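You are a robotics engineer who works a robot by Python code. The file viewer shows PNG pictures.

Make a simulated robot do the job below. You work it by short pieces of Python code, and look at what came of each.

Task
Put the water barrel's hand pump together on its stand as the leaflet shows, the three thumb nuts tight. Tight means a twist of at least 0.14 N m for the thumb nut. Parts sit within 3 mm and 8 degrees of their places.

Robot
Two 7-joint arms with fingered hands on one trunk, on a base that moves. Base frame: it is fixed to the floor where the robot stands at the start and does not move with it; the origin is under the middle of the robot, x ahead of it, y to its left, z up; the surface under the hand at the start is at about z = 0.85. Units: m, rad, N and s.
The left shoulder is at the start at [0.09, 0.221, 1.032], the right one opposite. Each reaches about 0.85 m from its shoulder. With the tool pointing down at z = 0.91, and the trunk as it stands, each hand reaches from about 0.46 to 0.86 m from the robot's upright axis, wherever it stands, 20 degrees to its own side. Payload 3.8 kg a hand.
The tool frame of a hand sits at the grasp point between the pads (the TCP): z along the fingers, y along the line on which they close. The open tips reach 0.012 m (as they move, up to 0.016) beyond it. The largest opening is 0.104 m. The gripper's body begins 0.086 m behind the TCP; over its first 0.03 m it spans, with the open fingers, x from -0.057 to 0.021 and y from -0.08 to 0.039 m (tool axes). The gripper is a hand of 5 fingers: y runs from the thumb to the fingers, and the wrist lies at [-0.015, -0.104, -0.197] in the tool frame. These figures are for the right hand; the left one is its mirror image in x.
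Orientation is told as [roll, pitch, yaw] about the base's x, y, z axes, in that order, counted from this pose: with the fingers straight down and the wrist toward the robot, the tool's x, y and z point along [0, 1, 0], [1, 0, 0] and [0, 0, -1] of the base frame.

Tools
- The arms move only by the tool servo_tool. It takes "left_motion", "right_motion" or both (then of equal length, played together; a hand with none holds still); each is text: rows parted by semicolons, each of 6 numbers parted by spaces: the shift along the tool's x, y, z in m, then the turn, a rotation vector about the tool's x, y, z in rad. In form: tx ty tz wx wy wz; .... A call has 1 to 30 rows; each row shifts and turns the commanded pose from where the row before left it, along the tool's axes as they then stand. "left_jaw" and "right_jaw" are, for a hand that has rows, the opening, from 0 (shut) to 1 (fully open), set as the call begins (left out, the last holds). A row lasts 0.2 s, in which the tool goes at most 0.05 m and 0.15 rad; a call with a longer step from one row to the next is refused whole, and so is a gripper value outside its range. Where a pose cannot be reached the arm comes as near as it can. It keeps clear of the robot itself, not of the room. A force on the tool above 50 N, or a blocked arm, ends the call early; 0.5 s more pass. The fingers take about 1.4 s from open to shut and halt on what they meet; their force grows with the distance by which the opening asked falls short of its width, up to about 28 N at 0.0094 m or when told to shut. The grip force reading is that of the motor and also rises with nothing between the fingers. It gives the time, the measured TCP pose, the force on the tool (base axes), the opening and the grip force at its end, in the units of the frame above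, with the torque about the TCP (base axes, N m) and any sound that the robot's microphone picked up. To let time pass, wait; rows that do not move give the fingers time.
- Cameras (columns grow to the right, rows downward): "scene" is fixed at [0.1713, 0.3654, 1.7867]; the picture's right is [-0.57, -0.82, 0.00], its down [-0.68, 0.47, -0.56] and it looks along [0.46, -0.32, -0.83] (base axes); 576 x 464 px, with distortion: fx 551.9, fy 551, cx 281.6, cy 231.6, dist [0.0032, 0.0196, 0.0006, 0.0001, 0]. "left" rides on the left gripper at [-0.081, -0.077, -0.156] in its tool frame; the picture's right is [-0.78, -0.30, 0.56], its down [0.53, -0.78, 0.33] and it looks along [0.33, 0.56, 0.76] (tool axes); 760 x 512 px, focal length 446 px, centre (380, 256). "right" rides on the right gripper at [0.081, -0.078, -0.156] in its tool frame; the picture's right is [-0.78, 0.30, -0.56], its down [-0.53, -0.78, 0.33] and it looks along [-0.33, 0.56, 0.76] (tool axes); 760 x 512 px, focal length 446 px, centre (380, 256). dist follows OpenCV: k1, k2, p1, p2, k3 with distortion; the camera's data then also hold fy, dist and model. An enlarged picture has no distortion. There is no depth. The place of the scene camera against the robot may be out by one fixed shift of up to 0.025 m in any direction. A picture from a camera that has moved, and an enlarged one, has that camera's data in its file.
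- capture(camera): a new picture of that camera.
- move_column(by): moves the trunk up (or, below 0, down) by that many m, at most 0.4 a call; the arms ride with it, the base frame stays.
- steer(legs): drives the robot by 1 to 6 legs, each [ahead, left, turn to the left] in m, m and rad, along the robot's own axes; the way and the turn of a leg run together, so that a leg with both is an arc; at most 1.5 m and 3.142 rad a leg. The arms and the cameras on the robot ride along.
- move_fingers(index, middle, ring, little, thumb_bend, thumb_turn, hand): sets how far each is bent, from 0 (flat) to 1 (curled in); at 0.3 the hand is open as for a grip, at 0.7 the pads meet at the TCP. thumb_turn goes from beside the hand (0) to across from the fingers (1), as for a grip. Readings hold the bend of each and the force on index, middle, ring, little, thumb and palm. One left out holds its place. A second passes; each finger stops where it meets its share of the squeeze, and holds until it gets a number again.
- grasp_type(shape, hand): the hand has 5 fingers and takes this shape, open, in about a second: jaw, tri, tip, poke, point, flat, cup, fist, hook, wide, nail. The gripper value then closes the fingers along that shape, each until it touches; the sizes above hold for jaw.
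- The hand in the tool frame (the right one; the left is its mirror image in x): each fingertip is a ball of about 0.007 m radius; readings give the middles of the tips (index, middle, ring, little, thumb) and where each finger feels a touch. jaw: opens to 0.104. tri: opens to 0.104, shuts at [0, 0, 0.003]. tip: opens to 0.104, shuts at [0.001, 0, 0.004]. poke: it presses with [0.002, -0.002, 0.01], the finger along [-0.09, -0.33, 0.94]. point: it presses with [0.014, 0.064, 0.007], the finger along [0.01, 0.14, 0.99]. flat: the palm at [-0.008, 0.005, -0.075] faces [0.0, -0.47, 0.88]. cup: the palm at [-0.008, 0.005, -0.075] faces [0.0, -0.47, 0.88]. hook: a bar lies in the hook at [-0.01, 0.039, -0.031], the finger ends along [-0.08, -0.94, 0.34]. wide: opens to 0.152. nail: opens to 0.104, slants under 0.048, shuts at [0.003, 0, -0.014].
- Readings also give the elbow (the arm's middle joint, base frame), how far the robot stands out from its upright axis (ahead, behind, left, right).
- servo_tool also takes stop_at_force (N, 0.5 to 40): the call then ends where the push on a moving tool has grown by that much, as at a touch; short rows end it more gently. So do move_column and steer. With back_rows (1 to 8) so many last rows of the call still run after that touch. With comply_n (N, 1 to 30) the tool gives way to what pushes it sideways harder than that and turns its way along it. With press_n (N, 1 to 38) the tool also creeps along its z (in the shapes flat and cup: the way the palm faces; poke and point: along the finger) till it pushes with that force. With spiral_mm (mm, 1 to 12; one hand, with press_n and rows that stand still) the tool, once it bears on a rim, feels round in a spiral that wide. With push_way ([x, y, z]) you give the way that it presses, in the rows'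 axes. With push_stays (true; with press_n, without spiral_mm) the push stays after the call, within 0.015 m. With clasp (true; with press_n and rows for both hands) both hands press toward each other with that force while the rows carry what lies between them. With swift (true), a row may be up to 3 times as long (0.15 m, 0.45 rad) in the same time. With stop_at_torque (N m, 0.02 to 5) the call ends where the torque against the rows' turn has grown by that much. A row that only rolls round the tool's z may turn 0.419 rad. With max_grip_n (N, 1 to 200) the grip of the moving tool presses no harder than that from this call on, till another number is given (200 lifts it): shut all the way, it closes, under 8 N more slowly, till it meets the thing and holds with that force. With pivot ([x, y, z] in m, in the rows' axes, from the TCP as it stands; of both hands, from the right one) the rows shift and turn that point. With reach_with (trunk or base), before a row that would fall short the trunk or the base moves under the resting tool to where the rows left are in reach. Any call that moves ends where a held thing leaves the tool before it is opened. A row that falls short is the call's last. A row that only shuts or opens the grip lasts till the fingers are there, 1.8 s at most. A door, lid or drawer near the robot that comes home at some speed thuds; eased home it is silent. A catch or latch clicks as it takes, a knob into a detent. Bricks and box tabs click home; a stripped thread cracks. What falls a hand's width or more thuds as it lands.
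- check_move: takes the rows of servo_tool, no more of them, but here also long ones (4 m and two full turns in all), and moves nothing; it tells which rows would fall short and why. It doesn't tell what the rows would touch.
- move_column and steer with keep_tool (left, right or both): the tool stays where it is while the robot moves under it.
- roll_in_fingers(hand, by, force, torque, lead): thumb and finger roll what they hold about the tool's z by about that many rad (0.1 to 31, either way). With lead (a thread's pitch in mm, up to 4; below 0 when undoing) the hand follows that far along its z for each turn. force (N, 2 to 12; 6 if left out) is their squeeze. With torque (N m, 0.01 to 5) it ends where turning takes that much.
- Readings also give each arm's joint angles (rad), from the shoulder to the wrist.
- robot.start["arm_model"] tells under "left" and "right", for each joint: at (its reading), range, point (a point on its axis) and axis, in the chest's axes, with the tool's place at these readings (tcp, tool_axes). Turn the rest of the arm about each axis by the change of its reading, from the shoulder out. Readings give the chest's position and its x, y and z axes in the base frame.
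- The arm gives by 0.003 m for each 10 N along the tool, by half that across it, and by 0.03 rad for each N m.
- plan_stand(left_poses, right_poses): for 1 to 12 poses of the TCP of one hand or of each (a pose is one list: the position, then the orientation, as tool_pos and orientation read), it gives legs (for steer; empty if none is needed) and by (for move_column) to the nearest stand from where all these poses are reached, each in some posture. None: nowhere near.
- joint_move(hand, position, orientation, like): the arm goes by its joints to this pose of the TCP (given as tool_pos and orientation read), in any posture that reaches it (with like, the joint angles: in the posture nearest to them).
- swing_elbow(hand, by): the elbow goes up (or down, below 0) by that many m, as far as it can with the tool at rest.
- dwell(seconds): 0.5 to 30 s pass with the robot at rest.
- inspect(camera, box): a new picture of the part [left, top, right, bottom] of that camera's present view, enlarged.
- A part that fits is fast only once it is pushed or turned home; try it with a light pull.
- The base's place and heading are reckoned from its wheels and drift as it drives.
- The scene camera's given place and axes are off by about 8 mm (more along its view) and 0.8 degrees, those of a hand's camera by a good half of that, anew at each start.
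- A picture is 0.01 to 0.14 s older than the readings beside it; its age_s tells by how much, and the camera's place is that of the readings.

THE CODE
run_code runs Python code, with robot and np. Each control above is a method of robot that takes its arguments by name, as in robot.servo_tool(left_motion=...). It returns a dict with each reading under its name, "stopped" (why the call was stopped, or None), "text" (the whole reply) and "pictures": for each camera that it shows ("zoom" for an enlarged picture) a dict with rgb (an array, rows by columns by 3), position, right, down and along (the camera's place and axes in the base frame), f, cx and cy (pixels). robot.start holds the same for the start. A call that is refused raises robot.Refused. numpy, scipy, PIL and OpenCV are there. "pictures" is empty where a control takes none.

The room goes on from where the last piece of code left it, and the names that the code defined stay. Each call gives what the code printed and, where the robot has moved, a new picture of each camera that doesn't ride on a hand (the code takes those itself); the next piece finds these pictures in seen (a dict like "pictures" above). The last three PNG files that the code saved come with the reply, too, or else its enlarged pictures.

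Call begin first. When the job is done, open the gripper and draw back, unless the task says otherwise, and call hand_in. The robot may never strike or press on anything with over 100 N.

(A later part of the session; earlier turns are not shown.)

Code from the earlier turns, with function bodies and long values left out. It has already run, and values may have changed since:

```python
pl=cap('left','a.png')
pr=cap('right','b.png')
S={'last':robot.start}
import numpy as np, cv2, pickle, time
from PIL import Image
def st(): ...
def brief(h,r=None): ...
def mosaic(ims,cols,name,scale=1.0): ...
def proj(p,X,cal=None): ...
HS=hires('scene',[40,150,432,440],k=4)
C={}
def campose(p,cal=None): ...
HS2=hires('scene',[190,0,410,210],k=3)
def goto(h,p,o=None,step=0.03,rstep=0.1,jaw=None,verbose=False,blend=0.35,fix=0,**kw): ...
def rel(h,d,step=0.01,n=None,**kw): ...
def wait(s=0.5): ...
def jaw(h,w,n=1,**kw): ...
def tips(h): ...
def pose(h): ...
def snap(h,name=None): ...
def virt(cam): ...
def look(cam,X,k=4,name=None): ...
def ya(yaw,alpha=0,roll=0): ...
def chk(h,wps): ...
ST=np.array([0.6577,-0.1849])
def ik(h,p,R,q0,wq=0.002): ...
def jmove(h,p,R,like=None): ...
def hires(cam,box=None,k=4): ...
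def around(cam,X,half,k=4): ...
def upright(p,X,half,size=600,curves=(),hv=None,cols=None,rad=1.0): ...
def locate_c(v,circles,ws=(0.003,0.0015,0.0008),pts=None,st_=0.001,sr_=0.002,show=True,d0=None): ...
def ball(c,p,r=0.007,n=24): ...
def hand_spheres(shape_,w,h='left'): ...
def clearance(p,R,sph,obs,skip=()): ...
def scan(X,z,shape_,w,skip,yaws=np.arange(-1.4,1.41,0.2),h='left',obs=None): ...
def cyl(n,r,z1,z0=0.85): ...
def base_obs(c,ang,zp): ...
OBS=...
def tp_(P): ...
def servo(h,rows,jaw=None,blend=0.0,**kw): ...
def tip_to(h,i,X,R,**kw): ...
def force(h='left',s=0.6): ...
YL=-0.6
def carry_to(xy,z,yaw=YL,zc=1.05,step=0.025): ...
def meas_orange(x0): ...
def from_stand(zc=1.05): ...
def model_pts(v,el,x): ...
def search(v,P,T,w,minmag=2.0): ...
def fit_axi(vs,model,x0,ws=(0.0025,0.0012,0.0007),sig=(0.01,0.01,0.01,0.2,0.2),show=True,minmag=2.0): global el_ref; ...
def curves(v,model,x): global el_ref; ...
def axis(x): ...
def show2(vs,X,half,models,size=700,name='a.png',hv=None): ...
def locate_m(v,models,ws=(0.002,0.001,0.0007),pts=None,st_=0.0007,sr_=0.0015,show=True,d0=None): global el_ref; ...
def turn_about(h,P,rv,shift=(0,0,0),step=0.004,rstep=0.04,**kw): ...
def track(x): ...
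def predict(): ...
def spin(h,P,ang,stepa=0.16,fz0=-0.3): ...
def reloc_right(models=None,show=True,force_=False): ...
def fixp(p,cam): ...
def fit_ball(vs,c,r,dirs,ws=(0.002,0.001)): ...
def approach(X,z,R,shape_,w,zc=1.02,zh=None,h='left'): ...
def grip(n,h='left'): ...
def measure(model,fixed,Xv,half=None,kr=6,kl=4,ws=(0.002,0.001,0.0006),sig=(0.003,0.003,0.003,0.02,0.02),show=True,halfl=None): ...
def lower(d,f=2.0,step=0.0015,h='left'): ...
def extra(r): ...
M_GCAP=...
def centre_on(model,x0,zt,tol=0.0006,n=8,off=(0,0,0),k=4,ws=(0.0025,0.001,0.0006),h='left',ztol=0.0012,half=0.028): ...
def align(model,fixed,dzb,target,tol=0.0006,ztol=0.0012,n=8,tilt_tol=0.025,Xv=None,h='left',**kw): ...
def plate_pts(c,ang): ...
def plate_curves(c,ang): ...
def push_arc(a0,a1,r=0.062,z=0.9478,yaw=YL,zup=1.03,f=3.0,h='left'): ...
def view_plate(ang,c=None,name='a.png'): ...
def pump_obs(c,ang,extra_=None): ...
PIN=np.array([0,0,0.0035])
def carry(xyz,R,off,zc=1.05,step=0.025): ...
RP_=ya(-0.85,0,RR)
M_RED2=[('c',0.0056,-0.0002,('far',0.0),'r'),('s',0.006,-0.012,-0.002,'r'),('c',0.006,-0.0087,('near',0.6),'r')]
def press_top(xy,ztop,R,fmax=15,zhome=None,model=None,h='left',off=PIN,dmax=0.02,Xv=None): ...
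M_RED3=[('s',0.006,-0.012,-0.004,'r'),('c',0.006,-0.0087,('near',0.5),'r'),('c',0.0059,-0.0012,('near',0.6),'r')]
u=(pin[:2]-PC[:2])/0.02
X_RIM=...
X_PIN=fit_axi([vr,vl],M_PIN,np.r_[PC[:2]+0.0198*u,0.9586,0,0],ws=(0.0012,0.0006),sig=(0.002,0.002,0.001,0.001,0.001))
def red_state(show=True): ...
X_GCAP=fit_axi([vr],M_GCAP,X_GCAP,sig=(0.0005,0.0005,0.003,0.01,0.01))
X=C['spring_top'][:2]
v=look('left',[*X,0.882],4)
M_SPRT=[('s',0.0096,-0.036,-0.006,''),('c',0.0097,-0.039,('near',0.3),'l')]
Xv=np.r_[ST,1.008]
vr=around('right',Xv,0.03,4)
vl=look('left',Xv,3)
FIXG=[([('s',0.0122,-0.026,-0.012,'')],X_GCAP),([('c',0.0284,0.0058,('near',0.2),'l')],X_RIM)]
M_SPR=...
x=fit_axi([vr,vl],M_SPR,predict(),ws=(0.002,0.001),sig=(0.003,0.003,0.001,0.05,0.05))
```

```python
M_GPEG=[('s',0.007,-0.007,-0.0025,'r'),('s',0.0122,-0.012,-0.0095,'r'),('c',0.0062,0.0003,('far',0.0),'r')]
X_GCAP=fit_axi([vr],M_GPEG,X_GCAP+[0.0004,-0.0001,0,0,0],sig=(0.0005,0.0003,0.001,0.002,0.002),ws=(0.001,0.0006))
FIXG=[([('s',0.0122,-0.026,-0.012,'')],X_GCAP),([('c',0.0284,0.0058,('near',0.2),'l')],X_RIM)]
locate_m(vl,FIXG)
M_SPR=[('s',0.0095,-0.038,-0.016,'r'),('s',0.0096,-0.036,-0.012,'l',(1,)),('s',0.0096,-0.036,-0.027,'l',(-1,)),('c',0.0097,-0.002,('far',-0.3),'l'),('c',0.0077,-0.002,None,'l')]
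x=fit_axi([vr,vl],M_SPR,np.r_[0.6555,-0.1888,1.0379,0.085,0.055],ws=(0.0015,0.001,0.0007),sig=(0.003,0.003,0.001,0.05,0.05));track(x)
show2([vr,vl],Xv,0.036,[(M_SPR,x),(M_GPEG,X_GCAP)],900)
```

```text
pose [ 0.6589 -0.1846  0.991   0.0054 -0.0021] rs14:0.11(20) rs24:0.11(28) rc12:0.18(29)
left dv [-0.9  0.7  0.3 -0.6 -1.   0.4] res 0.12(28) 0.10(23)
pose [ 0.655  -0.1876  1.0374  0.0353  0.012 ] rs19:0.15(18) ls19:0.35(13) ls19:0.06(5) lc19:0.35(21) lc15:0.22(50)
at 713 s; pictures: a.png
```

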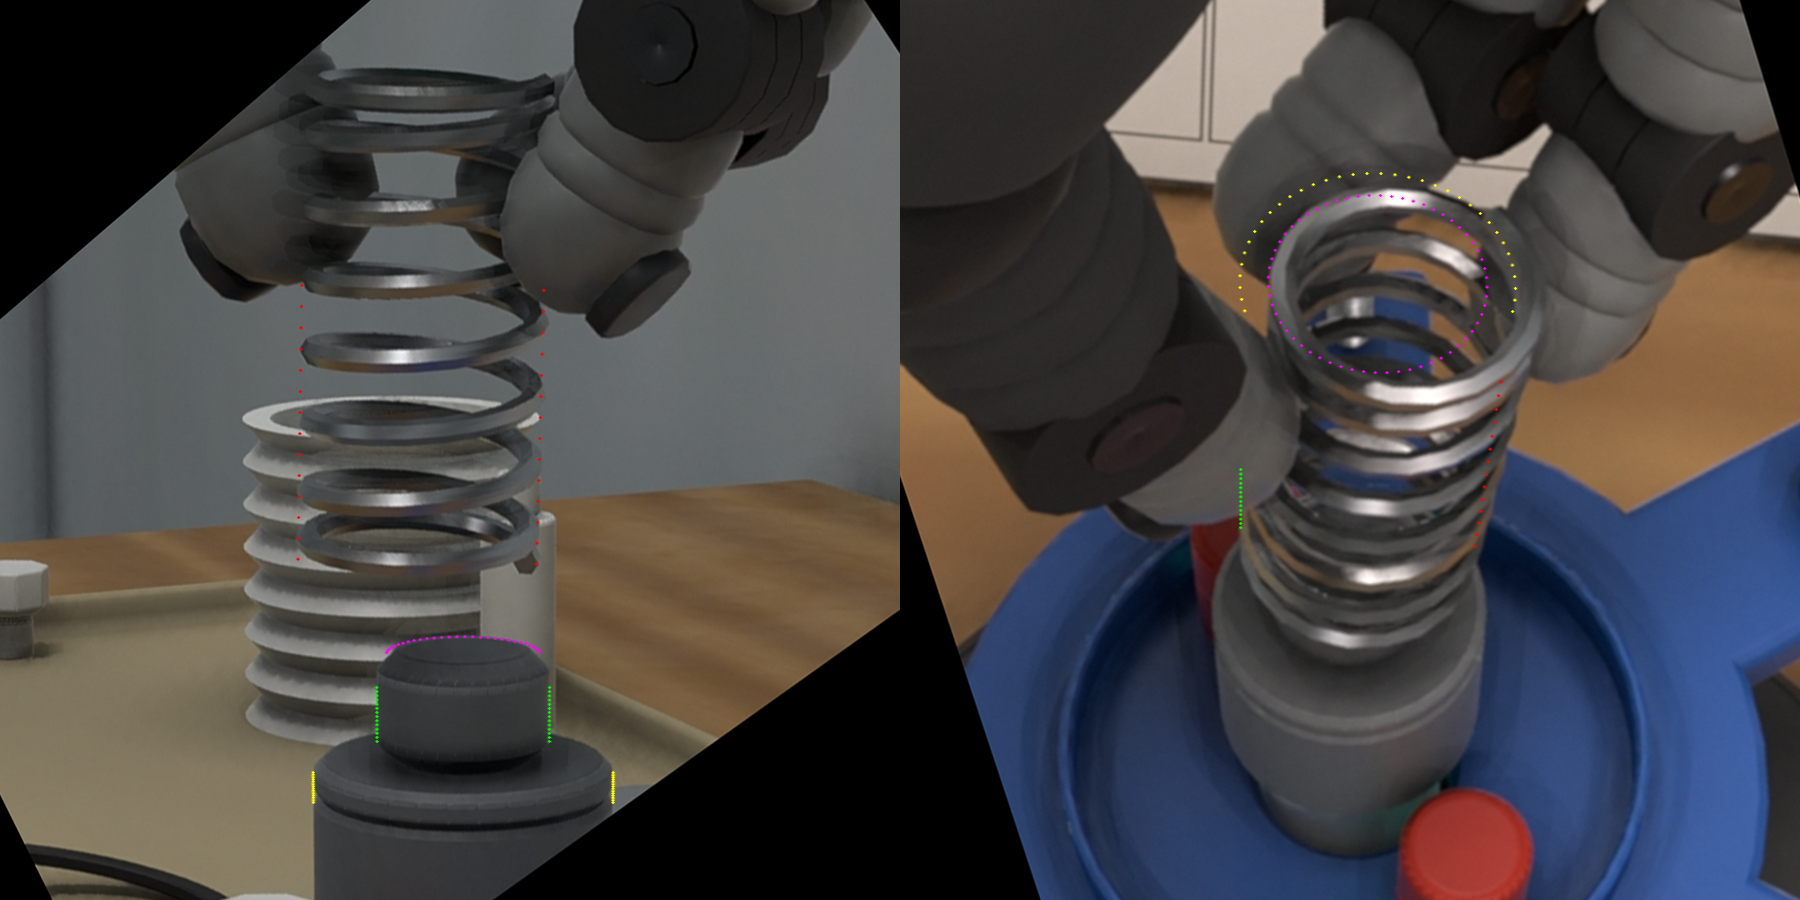

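```python
lib=r'''
def up_ray(p,X,half,size,uv,hv=None):
    o,R=campose(p);a=np.array(X)-o;d=np.linalg.norm(a);a/=d
    rt=np.cross(a,[0,0,1.]);rt/=np.linalg.norm(rt);dn=np.cross(a,rt)
    W=size;H=int(size*(hv or half)/half);f=W/2/half*d
    r=a+(uv[0]+.5-W/2)/f*rt+(uv[1]+.5-H/2)/f*dn;return o,r/np.linalg.norm(r),rt
def up_tri(vs,X,half,size,uvs,hv=None,wv=(1,0.15)):
    """triangulate upright pixels; the upright direction of the second view counts little"""
    A=[];b=[]
    for p,uv,w in zip(vs,uvs,wv):
        o,d,rt=up_ray(p,X,half,size,uv,hv);n1=rt-d*(rt@d);n1/=np.linalg.norm(n1);n2=np.cross(d,n1)
        A+=[n1,n2*w];b+=[n1@o,n2@o*w]
    return np.linalg.lstsq(np.array(A),np.array(b),rcond=None)[0]
'''
open('lib15.py','w').write(lib);exec(lib)
Tp=up_tri([vr,vl],Xv,0.036,900,[(436,86),(506,298)]);Bt=up_tri([vr,vl],Xv,0.036,900,[(418,545),(460.5,550)])
a=(Tp-Bt)/np.linalg.norm(Tp-Bt);print(Tp,Bt,np.linalg.norm(Tp-Bt),'tilt',-a[1],a[0])
x=np.r_[Tp,-a[1],a[0]];track(x);LSP=np.linalg.norm(Tp-Bt)
turn_about('left',Bt,[-x[3],-x[4],0],[*(X_GCAP[:2]-Bt[:2]),-0.003],rstep=0.03);wait()
def spring_view(Xv,size=800,half=0.034):
    reloc_right();vr=around('right',Xv,0.028,4);vl=look('left',Xv,3);locate_m(vl,FIXG);S['v']=[vr,vl]
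    guide=[('s',0.0097,0.0,0.045,'')]
    show2([vr,vl],Xv,half,[(guide,np.r_[X_GCAP[:3],0,0]),(M_GPEG,X_GCAP)],size);print(brief('left'))
Xv=np.r_[X_GCAP[:2],1.008];spring_view(Xv)
```

```text
[ 0.6552 -0.1896  1.0372] [ 0.6545 -0.1866  1.0007] 0.03662796943101827 tilt 0.0814909937759852 0.017276625204046436
right dv [-0.8 -1.4 -0.7 -0.1 -0.4  3.2] res 0.03(28)
left dv [-1.  -0.3  0.4  0.4 -1.1  0.2] res 0.03(28) 0.16(18)
left pos [ 0.6619 -0.181   1.0269] rpy [-0.06  -0.058 -0.604] F [0.1, -0.2, -0.7] T [0.0, 0.02, 0.02] w 0.0092 grip 2.7 ff [2.6, 0.3, 0.0, 0.0, 2.6, 0.0] stop=None
at 714 s; pictures: scene, a.png
```

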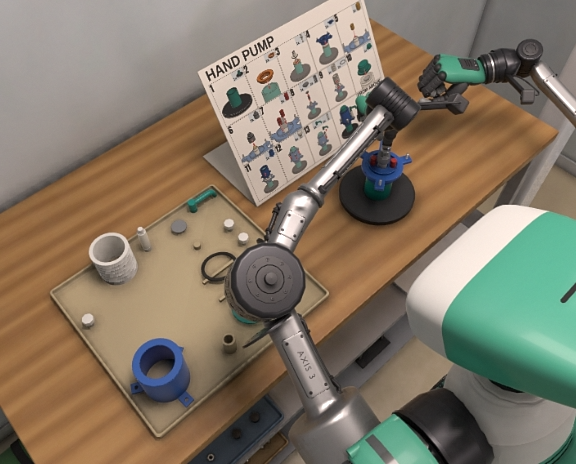

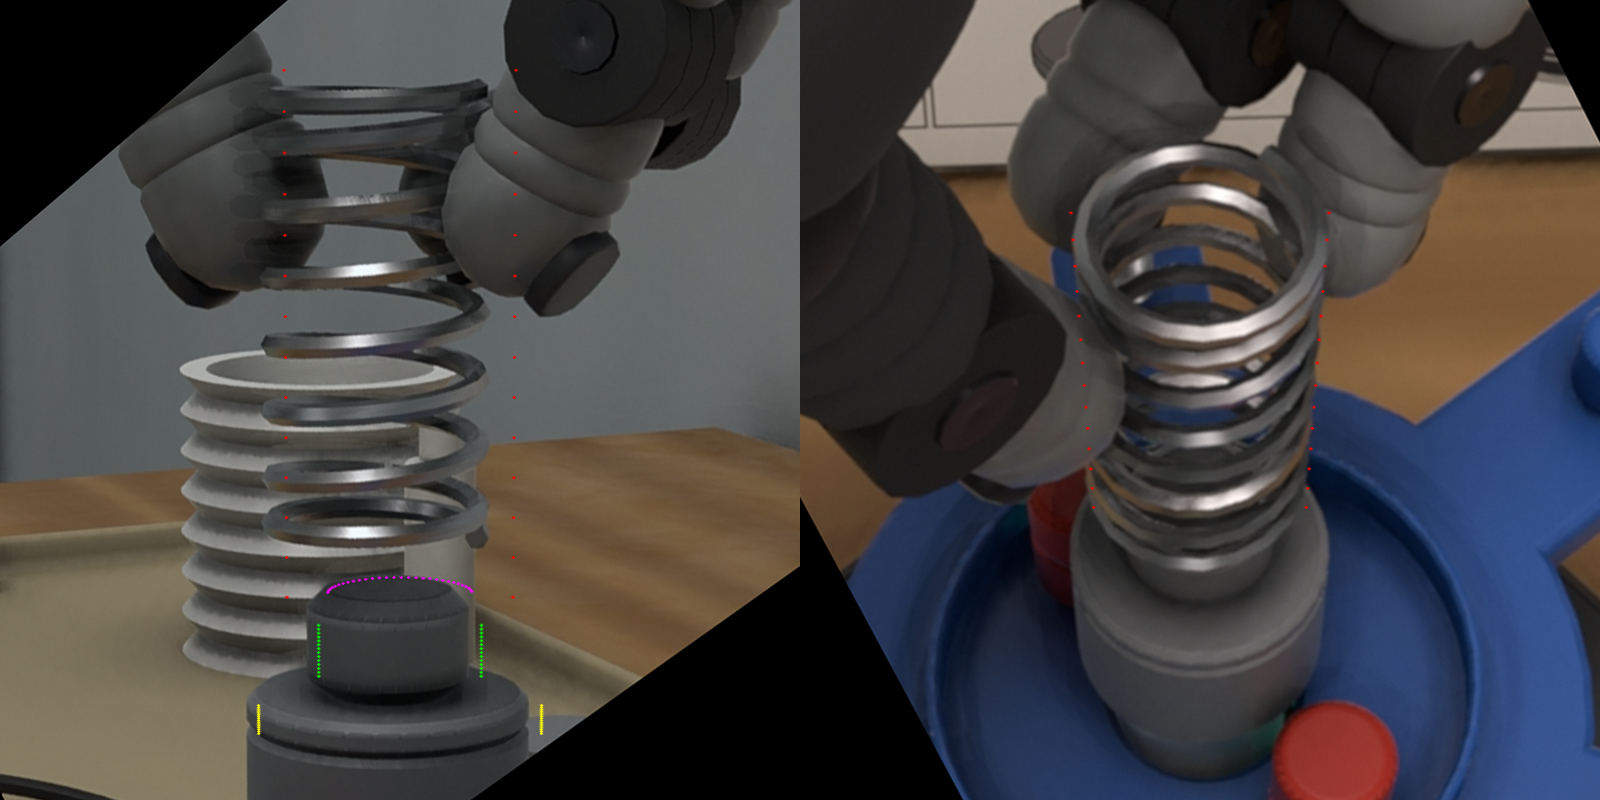

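```python
rel('left',[0.0011,0.0002,-0.002],step=0.002);wait()
lower(0.006,f=1.2)
FIXGR=[(M_GPEG[1:2]+[('s',0.0122,-0.026,-0.013,'r')],X_GCAP)]
def spring_view(Xv,size=700,half=0.034):
    reloc_right(show=False);vr=around('right',Xv,0.03,4);vl=look('left',Xv,3);locate_m(vl,FIXG,show=False);locate_m(vr,FIXGR,d0=vr.get('dv'),show=False);S['v']=[vr,vl]
    guide=[('s',0.0097,0.0,0.045,'')]
    show2([vr,vl],Xv,half,[(guide,np.r_[X_GCAP[:3],0,0])],size);print(brief('left'))
Xv=np.r_[X_GCAP[:2],1.0];spring_view(Xv)
```

```text
lowered 7.0 mm free F [-0.03 -0.25  0.07] w 0.0092 [2.7, 0.3, 0.0, 0.0, 2.6, 0.0]
left pos [ 0.6635 -0.1805  1.0187] rpy [-0.06  -0.058 -0.604] F [0.1, -1.2, -0.6] T [-0.03, -0.02, -0.02] w 0.0092 grip 3.3 ff [2.7, 0.3, 0.0, 0.0, 2.6, 0.0] stop=None
at 718 s; pictures: scene, a.png
```

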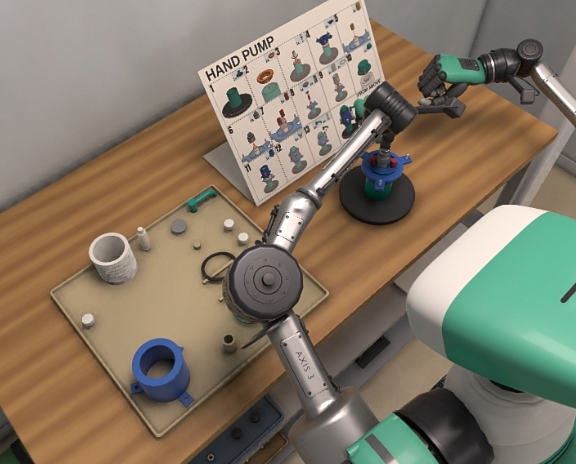

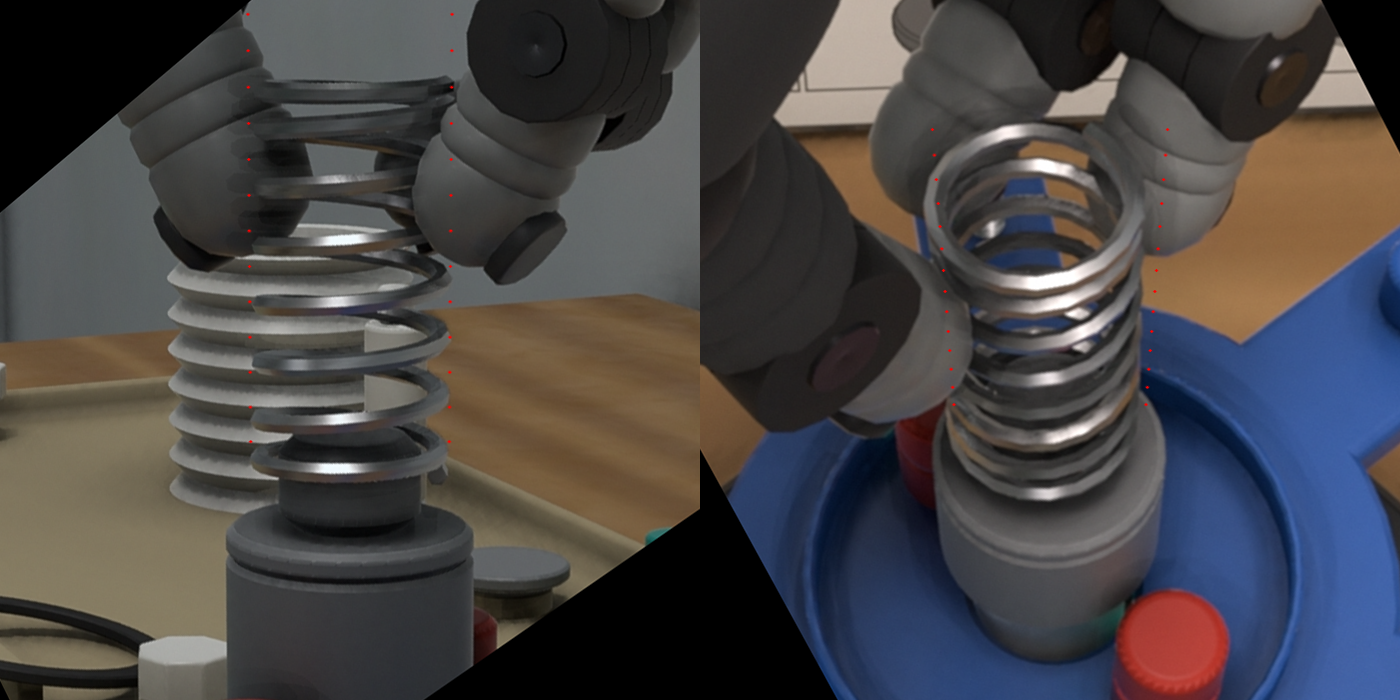

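```python
rel('left',[0,-0.0006,-0.001]);lower(0.006,f=1.5)
spring_view(Xv,500);imA=np.array(Image.open('a.png'))
jaw('left',0.036);wait();rel('left',[0,0,0.035],step=0.006,stop_at_force=1.5);wait()
spring_view(np.r_[X_GCAP[:2],1.003],500)
mosaic([imA,np.array(Image.open('a.png'))],1,'a.png')
```

```text
lowered 3.1 mm stopped F [-0.67  0.44  1.56] w 0.0092 [2.8, 0.2, 0.0, 0.0, 3.3, 0.0]
left pos [ 0.6646 -0.1831  1.0142] rpy [-0.06  -0.058 -0.605] F [-1.1, 0.5, 0.6] T [-0.02, 0.05, -0.01] w 0.0092 grip 3.1 ff [2.8, 0.2, 0.0, 0.0, 3.3, 0.0] stop=None
left pos [ 0.6641 -0.1826  1.0499] rpy [-0.06  -0.06  -0.603] F [-0.4, 0.2, 0.4] T [-0.01, 0.01, 0.01] w 0.0358 grip 0.0 ff [0.0, 0.0, 0.0, 0.0, 0.0, 0.0] stop=None
at 725 s; pictures: scene, a.png
```

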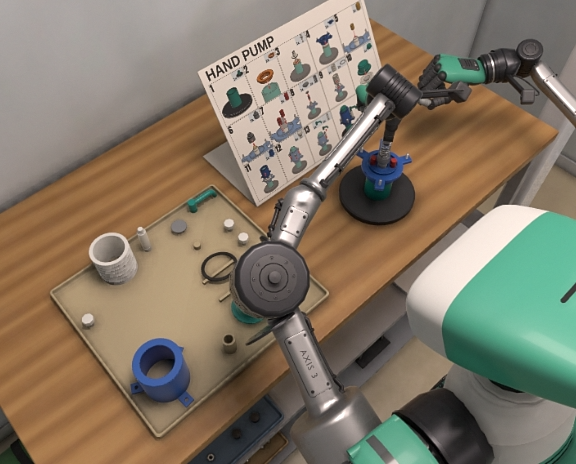

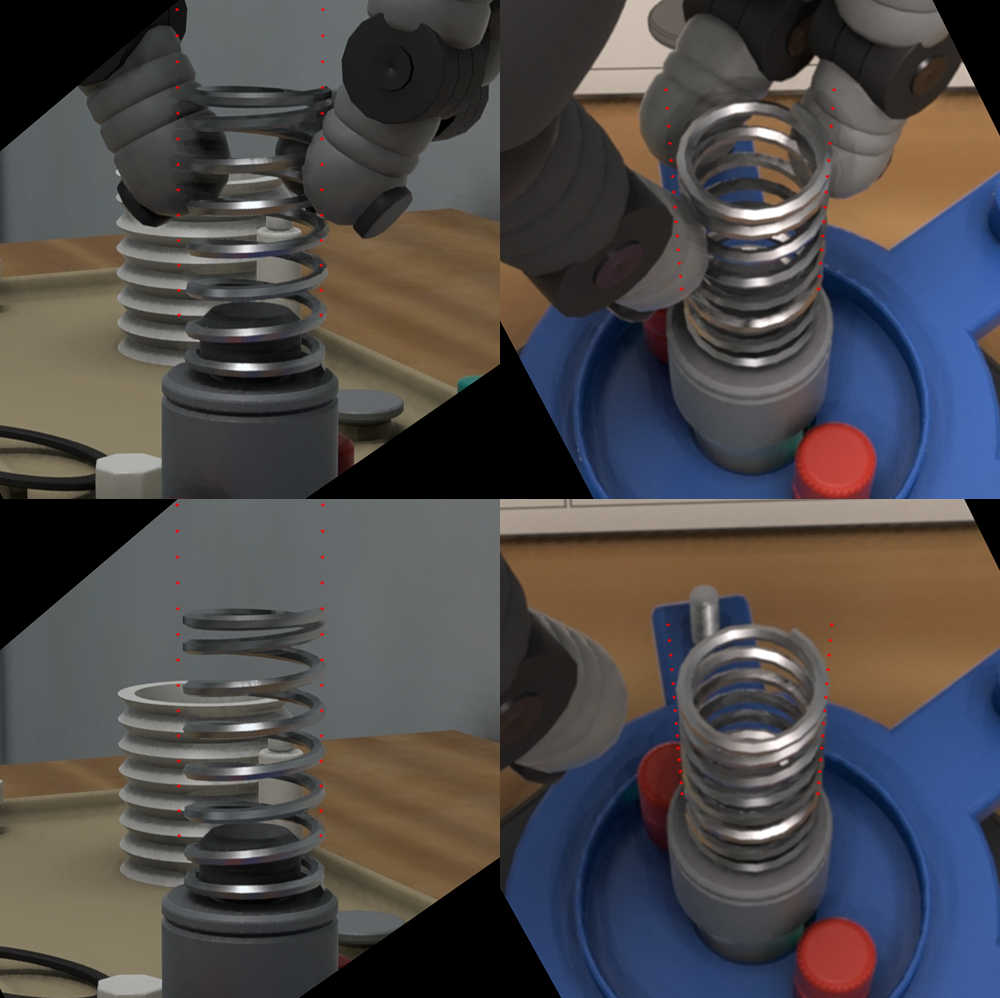

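```python
X_SPR=np.r_[X_GCAP[:2]+[0.0005,0.0],1.0222,0,0]
OBS['springpeg']=[(*C['spring_top'][:2],0.007,0.85,0.869)]
X=C['disc'][:2]
scan(X,0.870,'tri',0.042,['disc'],np.arange(-0.6,1.0,0.2))
```

```text
yaw -0.6 rim 2 spout 3 springpeg 27 | yaw -0.4 rim 0 spout 8 springpeg 21 | yaw -0.2 rim -1 spout 14 springpeg 16 | yaw 0.0 rim -0 springpeg 13 riser 20 | yaw 0.2 rim -0 springpeg 12 riser 18 | yaw 0.4 rim -1 riser 14 springpeg 15 | yaw 0.6 rim -0 riser 10 springpeg 20 | yaw 0.8 rim 1 riser 10 springpeg 26 |
at 725 s; pictures: none, as the robot has not moved
```

```python
import inspect as _i, glob, os
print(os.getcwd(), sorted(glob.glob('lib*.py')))
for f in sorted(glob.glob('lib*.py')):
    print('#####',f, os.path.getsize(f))
print(pose('left'), pose('right'))
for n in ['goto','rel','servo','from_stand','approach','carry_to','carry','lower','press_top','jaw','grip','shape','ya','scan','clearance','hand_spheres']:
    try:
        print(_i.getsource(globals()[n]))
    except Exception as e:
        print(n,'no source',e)
```

```text
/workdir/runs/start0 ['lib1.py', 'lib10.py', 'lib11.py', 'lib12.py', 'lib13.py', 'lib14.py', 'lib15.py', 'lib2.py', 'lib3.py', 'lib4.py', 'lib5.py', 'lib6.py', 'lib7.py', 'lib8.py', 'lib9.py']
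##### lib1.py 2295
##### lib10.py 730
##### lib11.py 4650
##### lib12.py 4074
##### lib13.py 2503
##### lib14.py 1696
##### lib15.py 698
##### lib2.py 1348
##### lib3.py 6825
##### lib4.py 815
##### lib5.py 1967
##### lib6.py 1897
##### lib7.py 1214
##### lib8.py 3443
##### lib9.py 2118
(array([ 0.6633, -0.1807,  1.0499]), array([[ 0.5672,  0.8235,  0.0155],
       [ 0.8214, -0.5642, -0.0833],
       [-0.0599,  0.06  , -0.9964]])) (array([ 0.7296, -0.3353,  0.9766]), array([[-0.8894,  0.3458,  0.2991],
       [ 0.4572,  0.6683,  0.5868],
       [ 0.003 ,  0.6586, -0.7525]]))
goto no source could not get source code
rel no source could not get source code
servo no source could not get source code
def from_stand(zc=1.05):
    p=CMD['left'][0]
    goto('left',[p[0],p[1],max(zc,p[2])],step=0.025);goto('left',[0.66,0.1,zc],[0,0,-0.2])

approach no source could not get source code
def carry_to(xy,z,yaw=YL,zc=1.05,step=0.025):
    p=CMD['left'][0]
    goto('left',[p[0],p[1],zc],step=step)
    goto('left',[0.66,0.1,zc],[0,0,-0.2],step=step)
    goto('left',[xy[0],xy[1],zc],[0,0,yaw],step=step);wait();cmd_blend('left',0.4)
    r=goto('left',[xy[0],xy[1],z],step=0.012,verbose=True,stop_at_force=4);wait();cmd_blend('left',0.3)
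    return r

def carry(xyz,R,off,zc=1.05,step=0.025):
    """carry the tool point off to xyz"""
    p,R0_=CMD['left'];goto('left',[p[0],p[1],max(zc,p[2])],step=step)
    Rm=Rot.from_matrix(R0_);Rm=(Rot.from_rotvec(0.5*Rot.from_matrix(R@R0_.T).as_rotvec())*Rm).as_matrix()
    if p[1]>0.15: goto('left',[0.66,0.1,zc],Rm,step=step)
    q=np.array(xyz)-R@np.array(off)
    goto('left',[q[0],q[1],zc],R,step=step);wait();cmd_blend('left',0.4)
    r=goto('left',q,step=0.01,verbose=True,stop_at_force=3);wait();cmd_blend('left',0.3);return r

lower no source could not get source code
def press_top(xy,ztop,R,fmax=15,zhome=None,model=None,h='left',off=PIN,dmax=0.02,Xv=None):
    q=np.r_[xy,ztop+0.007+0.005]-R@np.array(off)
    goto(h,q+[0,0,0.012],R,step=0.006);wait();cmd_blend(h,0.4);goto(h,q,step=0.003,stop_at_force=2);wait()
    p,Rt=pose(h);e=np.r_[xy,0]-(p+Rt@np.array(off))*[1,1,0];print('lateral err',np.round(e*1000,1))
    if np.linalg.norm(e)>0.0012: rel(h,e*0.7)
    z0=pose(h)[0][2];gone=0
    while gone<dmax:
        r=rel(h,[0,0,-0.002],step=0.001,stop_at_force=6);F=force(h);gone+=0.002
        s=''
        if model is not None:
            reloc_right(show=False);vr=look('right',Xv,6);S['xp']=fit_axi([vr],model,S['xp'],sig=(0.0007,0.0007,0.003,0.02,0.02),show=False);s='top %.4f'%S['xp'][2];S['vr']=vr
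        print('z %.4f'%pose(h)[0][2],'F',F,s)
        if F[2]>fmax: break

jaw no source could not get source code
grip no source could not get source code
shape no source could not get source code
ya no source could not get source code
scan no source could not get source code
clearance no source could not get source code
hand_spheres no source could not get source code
at 725 s; pictures: none, as the robot has not moved
```

```python
from_stand(1.08)
wait()
print(brief('left'))
v=hires('scene',[200,60,480,260],4)
print(v['rgb'].shape)
Image.fromarray(v['rgb']).save('a.png')
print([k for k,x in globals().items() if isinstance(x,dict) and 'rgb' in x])
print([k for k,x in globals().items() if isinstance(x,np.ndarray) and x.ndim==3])
```

```text
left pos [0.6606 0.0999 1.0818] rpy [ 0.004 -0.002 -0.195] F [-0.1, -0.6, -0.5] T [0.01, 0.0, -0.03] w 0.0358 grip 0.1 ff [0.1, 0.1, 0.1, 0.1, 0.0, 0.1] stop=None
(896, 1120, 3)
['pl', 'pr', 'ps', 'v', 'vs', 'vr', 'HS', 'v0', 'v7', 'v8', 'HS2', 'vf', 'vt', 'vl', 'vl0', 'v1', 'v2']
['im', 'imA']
at 729 s; pictures: scene, a.png
```

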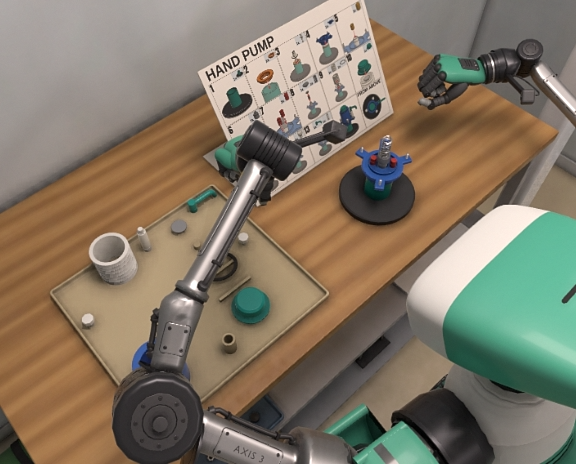

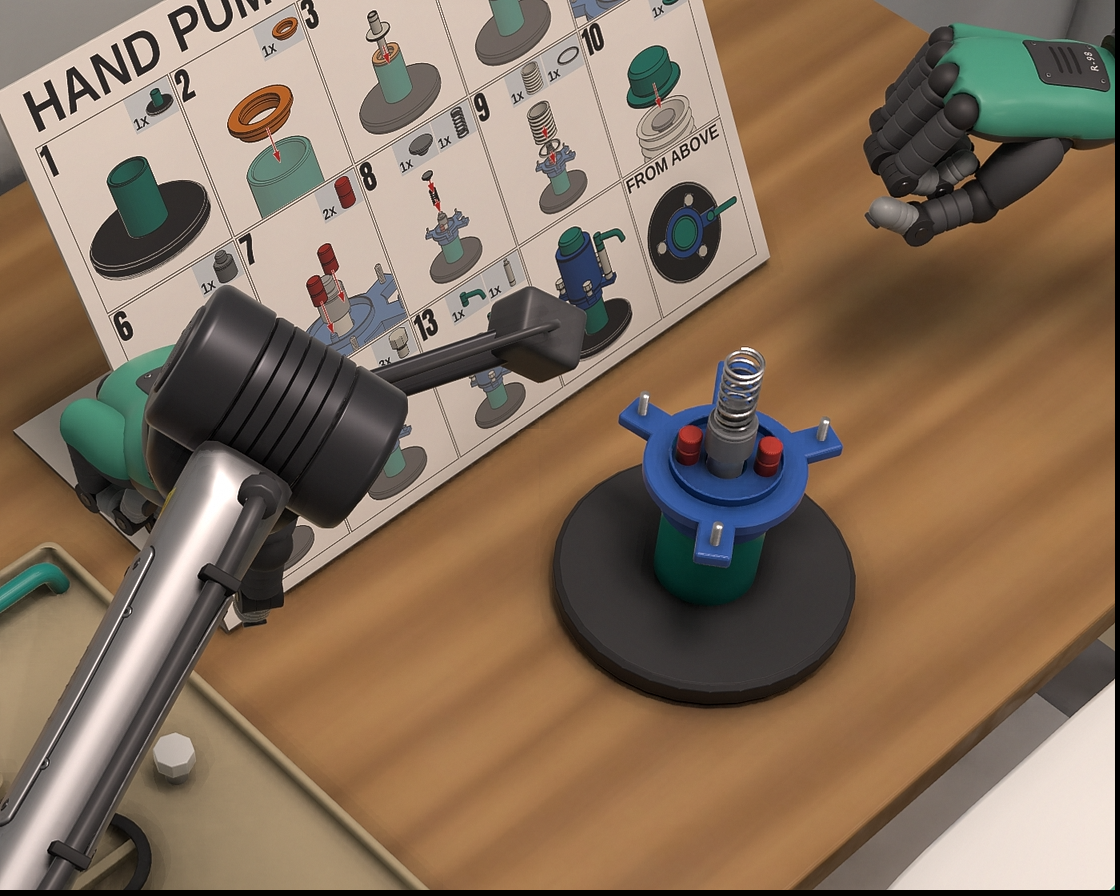

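```python
print(HS['rgb'].shape, HS2['rgb'].shape, pl['rgb'].shape, pr['rgb'].shape)
goto('left',[0.66,0.1,1.12],ya(-1.0));wait()
vL=snap('left','b.png')
print(C)
```

```text
(1328, 1664, 3) (900, 1128, 3) (512, 760, 3) (512, 760, 3)
{'stand_o': array([ 0.6577, -0.1849,  0.935 ,  0.0269,  0.    ,  0.    ]), 'stand_i': array([ 0.6577, -0.1849,  0.935 ,  0.0219,  0.    ,  0.    ]), 'orange_o': array([0.7677, 0.4186, 0.8669, 0.0264, 0.    , 0.    ]), 'orange_i': array([0.7678, 0.4185, 0.8669, 0.0165, 0.    , 0.    ]), 'bell_o': array([0.7985, 0.3438, 0.9298, 0.0359, 0.    , 0.    ]), 'bell_i': array([0.7984, 0.3438, 0.9299, 0.0292, 0.    , 0.    ]), 'disc': array([0.8148, 0.2016, 0.8678, 0.0159, 0.    , 0.    ]), 'stem_o': array([0.5358, 0.2488, 0.9481, 0.0088, 0.    , 0.    ]), 'stem_i': array([0.536 , 0.249 , 0.9476, 0.0066, 0.    , 0.    ]), 'flange': array([0.536 , 0.249 , 0.9184, 0.0229, 0.    , 0.    ]), 'hous_o': array([0.5486, 0.3686, 0.9397, 0.04  , 0.    , 0.    ]), 'hous_i': array([0.5486, 0.3686, 0.9398, 0.0279, 0.    , 0.    ]), 'oring_o': array([ 0.6883,  0.1817,  0.8651,  0.036 , -0.0235,  0.1754]), 'oring_i': array([ 0.6883,  0.1815,  0.8661,  0.0293, -0.0243,  0.2049]), 'base_hole': array([0.6877, 0.2975, 0.8834, 0.0095, 0.    , 0.    ]), 'base_rim': array([0.6874, 0.2975, 0.8893, 0.0281, 0.    , 0.    ]), 'base_out': array([0.6878, 0.2975, 0.8834, 0.0408, 0.    , 0.    ]), 'push_top': array([0.5815, 0.1769, 0.8946, 0.0233, 0.    , 0.    ]), 'push_fl': array([0.5826, 0.1766, 0.8646, 0.0358, 0.    , 0.    ]), 'stand_base': array([ 0.6575, -0.1849,  0.8663,  0.0795,  0.    ,  0.    ]), 'brass_top': array([0.5537, 0.0888, 0.8696, 0.0047, 0.    , 0.    ]), 'redA_top': array([0.6321, 0.1008, 0.8737, 0.0058, 0.    , 0.    ]), 'redB_top': array([0.6614, 0.4123, 0.8736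, 0.0058, 0.    , 0.    ]), 'gcap_top': array([0.7169, 0.3946, 0.8831, 0.0069, 0.    , 0.    ]), 'gcap_sh': array([0.717 , 0.3947, 0.8747, 0.0121, 0.    , 0.    ]), 'spring_top': array([0.7552, 0.1945, 0.8892, 0.0087, 0.    , 0.    ]), 'nutA': array([0.7555, 0.1179, 0.8802, 0.0097, 0.    , 0.    ]), 'nutB': array([0.7111, 0.1117, 0.8802, 0.0097, 0.    , 0.    ]), 'nutC': array([0.7194, 0.4349, 0.88  , 0.0098, 0.    , 0.    ]), 'riser_top': array([0.8093, 0.2765, 0.9258, 0.0049, 0.    , 0.    ]), 'riser_sh': array([0.809 , 0.2758, 0.9186, 0.0076, 0.    , 0.    ]), 'spout_top': array([0.8415, 0.1554, 0.884 , 0.0083, 0.    , 0.    ]), 'ring_on': array([ 0.6577, -0.1849,  0.9392,  0.0165,  0.    ,  0.    ])}
at 731 s; pictures: scene, b.png
```

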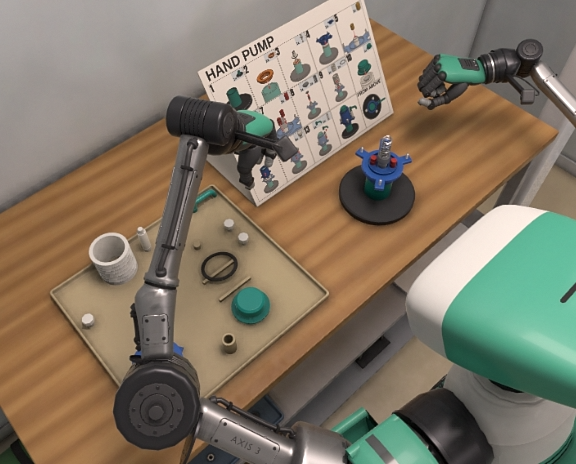

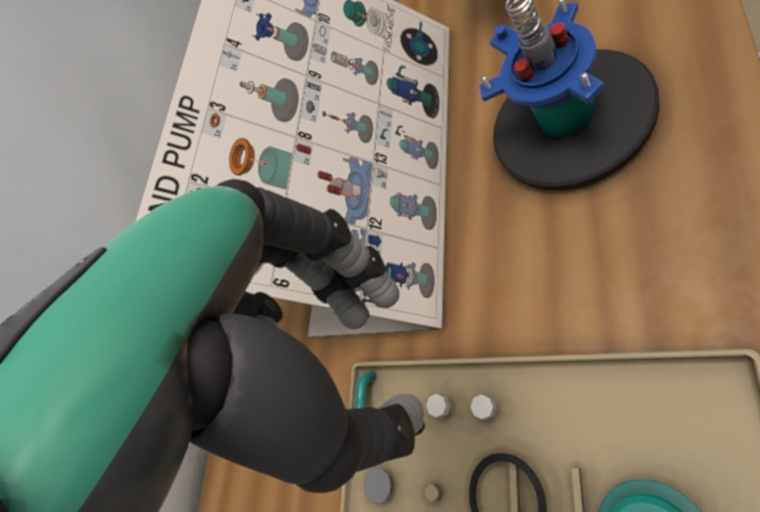

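```python
goto('left',[0.66,0.22,1.08],ya(-0.4));wait()
v=hires('scene',[255,5,400,205],6)
A=np.array([0.775,0.038,0.853]);B=np.array([0.822,-0.380,0.853]);U=np.array([0.93,0.055,1.112])-A
ex=(B-A)/np.linalg.norm(B-A);ey=U-ex*(U@ex);Lh=np.linalg.norm(ey);ey/=Lh
s=np.linspace(-0.01,0.43,1980);t=np.linspace(0.19,-0.01,900)
SS,TT=np.meshgrid(s,t);P=A+SS[...,None]*ex+TT[...,None]*ey
uv=proj(v,P.reshape(-1,3)).reshape(*SS.shape,2).astype(np.float32)
Image.fromarray(cv2.remap(v['rgb'],uv[...,0],uv[...,1],cv2.INTER_CUBIC)).save('a.png')
```

```text
at 734 s; pictures: scene, a.png
```

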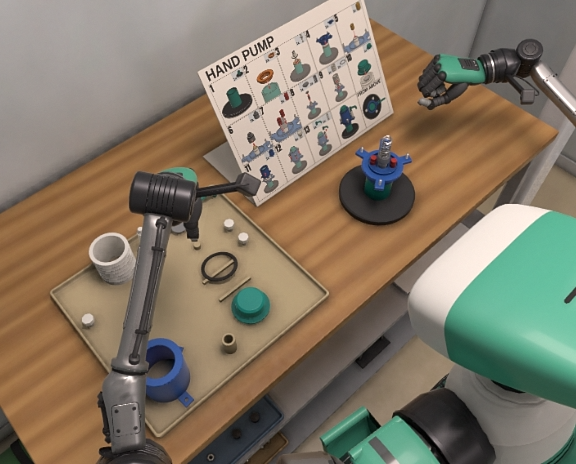

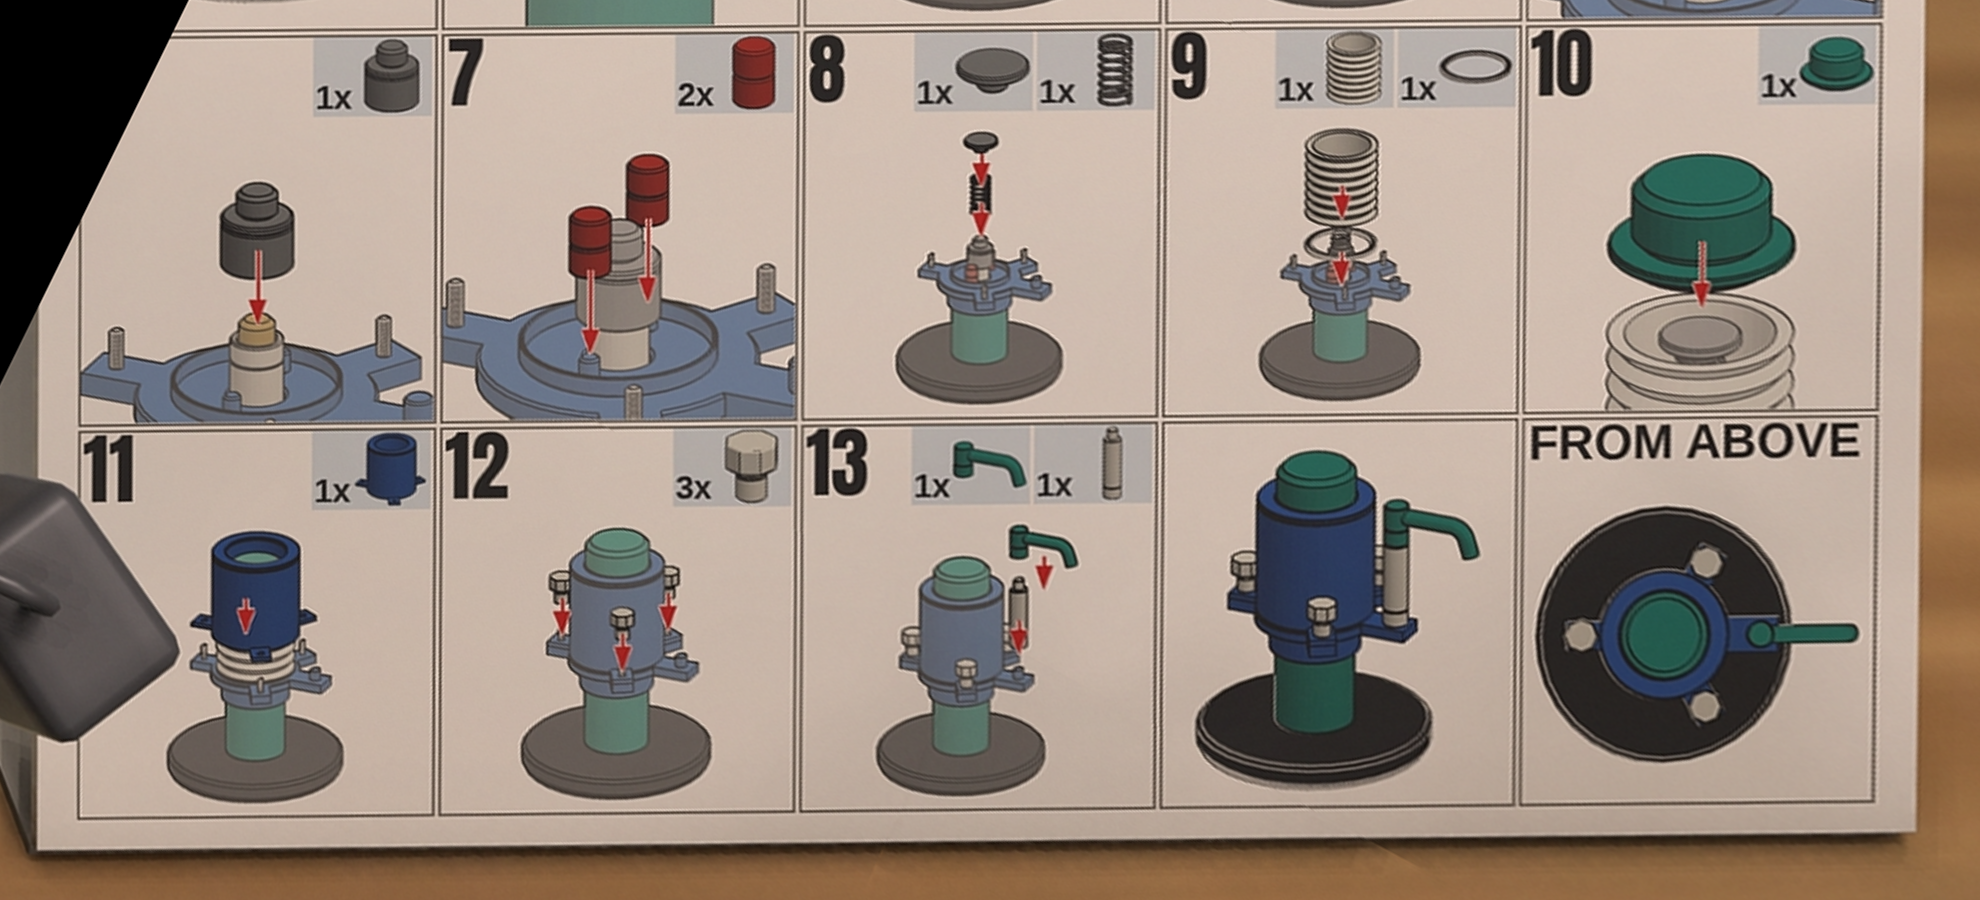

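```python
print({k:len(v) for k,v in OBS.items()})
XD=C['disc'][:3]
scan(XD,0.870,'tri',0.040,('disc',),yaws=np.arange(-1.6,1.61,0.2))
scan(XD,0.870,'tip',0.040,('disc',),yaws=np.arange(-1.6,1.61,0.2))
for yaw in (-1.4,-1.2,-1.0,-0.8,0.8,1.0):
    print(yaw,chk('left',[([XD[0],XD[1],1.0],ya(yaw)),([XD[0],XD[1],0.87],ya(yaw))]))
print(PIN)
```

```text
{'rim': 480, 'bellows': 1, 'disc': 1, 'holder': 1, 'housing': 4, 'oring': 1, 'push': 2, 'nutA': 1, 'nutB': 1, 'nutC': 1, 'riser': 1, 'spout': 9, 'springpeg': 1}
yaw -1.6 spout 7 riser 11 rim 24 | yaw -1.4 spout 3 riser 12 rim 20 | yaw -1.2 spout 3 rim 14 riser 16 | yaw -1.0 spout 5 rim 9 riser 22 | yaw -0.8 spout 2 rim 5 riser 30 | yaw -0.6 rim 3 spout 4 springpeg 27 | yaw -0.4 rim 1 spout 8 springpeg 21 | yaw -0.2 rim 0 spout 14 springpeg 16 | yaw -0.0 rim 0 springpeg 13 riser 20 | yaw 0.2 rim 1 springpeg 13 riser 18 | yaw 0.4 rim 0 riser 14 springpeg 16 | yaw 0.6 rim 0 riser 10 springpeg 20 | yaw 0.8 rim 2 riser 10 springpeg 26 | yaw 1.0 rim 4 riser 15 spout 32 | yaw 1.2 rim 7 riser 23 spout 25 | yaw 1.4 rim 12 spout 17 riser 22 | yaw 1.6 spout 9 rim 17 riser 23 | 
yaw -1.6 riser 11 spout 15 rim 24 | yaw -1.4 spout 10 riser 12 rim 28 | yaw -1.2 spout 6 riser 16 rim 23 | yaw -1.0 spout 3 rim 17 riser 22 | yaw -0.8 spout 4 rim 12 riser 30 | yaw -0.6 rim 8 spout 9 springpeg 27 | yaw -0.4 rim 5 spout 14 springpeg 21 | yaw -0.2 rim 3 springpeg 16 spout 21 | yaw -0.0 rim 1 springpeg 13 riser 20 | yaw 0.2 rim 1 springpeg 13 riser 18 | yaw 0.4 rim 2 riser 14 springpeg 16 | yaw 0.6 rim 3 riser 10 springpeg 20 | yaw 0.8 rim 6 riser 10 springpeg 26 | yaw 1.0 rim 10 riser 15 spout 32 | yaw 1.2 rim 14 riser 23 spout 25 | yaw 1.4 spout 17 rim 19 riser 26 | yaw 1.6 spout 9 riser 23 rim 25 | 
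-1.4 left hand would fall short: row 1, 2 (row 1: the arm is stretched; short by 0.012 m and 0.07 rad; another posture of the arm reaches the last pose; with reach_with the robot looks for a place from which the rows are in reach)
-1.2 every row is in reach
-1.0 every row is in reach
-0.8 every row is in reach
0.8 every row is in reach
1.0 every row is in reach
[0.     0.     0.0035]
at 734 s; pictures: scene
```

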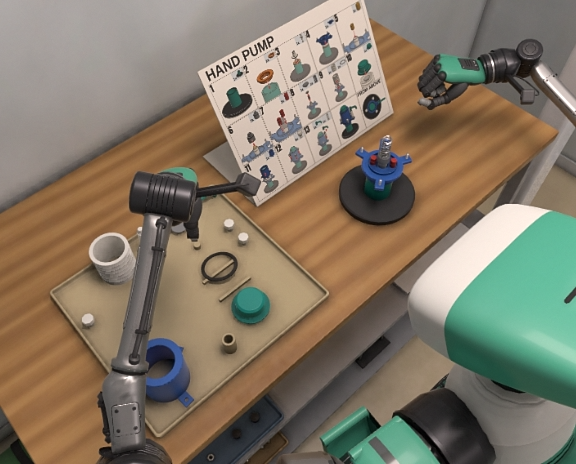

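```python
RD=ya(-1.0)
approach(XD,0.880,RD,'tri',0.040,zc=1.0,zh=0.905)
M_DISC=[('c',0.016,0.0,None,'')]
xd=centre_on(M_DISC,np.r_[XD,0,0],0.879,off=(0,0.0008,0),k=4,half=0.035)
print(np.round(np.array(st()['left_fingertips'])*1000,1))
```

```text
left pos [0.816  0.1982 0.8785] rpy [ 0.002 -0.002 -1.001] F [0.2, -0.7, -0.3] T [0.0, -0.01, 0.0] w 0.0401 grip 0.1 ff [0.0, 0.0, 0.0, 0.1, 0.0, 0.1] stop=None
pose [0.8157 0.2014 0.8676 0.     0.0001] lc32:0.05(59)
[0.9 1.8 0.5] [-0.7 -0.1 -1.7] [ 0.4 -0.7 -0.5] [ 0.3 -0.6 -0.6] [-1.1  0.  -0.1] [-0.3 -0.4 -0.7] 
[[ -8.8  27.2   3.9]
 [  8.4  27.5   3.5]
 [ 25.2  -7.1 -55.9]
 [ 36.5  -9.  -62.6]
 [ -0.2 -27.1   3.3]]
at 746 s; pictures: scene, a.png
```

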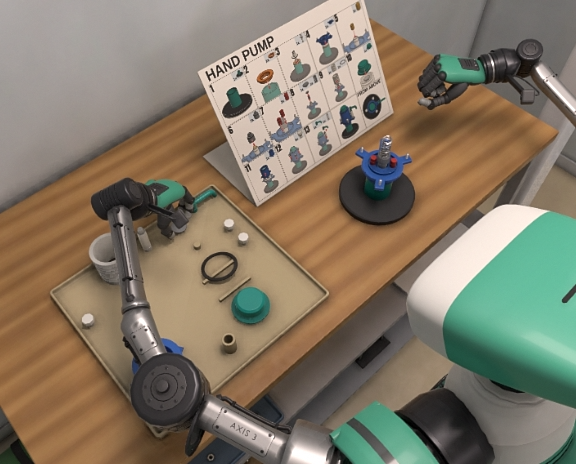

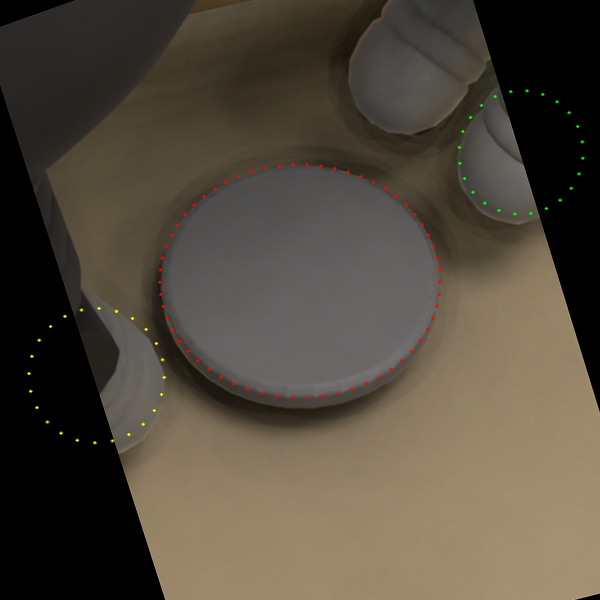

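```python
lower(0.008,f=1.5,step=0.002)
xd=centre_on(M_DISC,np.r_[XD,0,0],0.8700,off=(0,0.0008,0),k=3,half=0.04,n=4,ztol=0.0007)
print(tips('left')[[0,1,4]],force())
```

```text
lowered 9.4 mm free F [-0.05  0.13  0.37] w 0.0401 [0.0, 0.0, 0.0, 0.1, 0.0, 0.0]
pose [0.8155 0.2026 0.8674 0.     0.0002] lc32:0.10(58)
[-0.3  0.6 -0.3] [-0.2  0.2 -0.2] 
[[0.823  0.1749 0.8663]
 [0.8377 0.184  0.8668]
 [0.8009 0.2253 0.8668]] [ 0.01 -0.29  0.07]
at 750 s; pictures: scene, a.png
```

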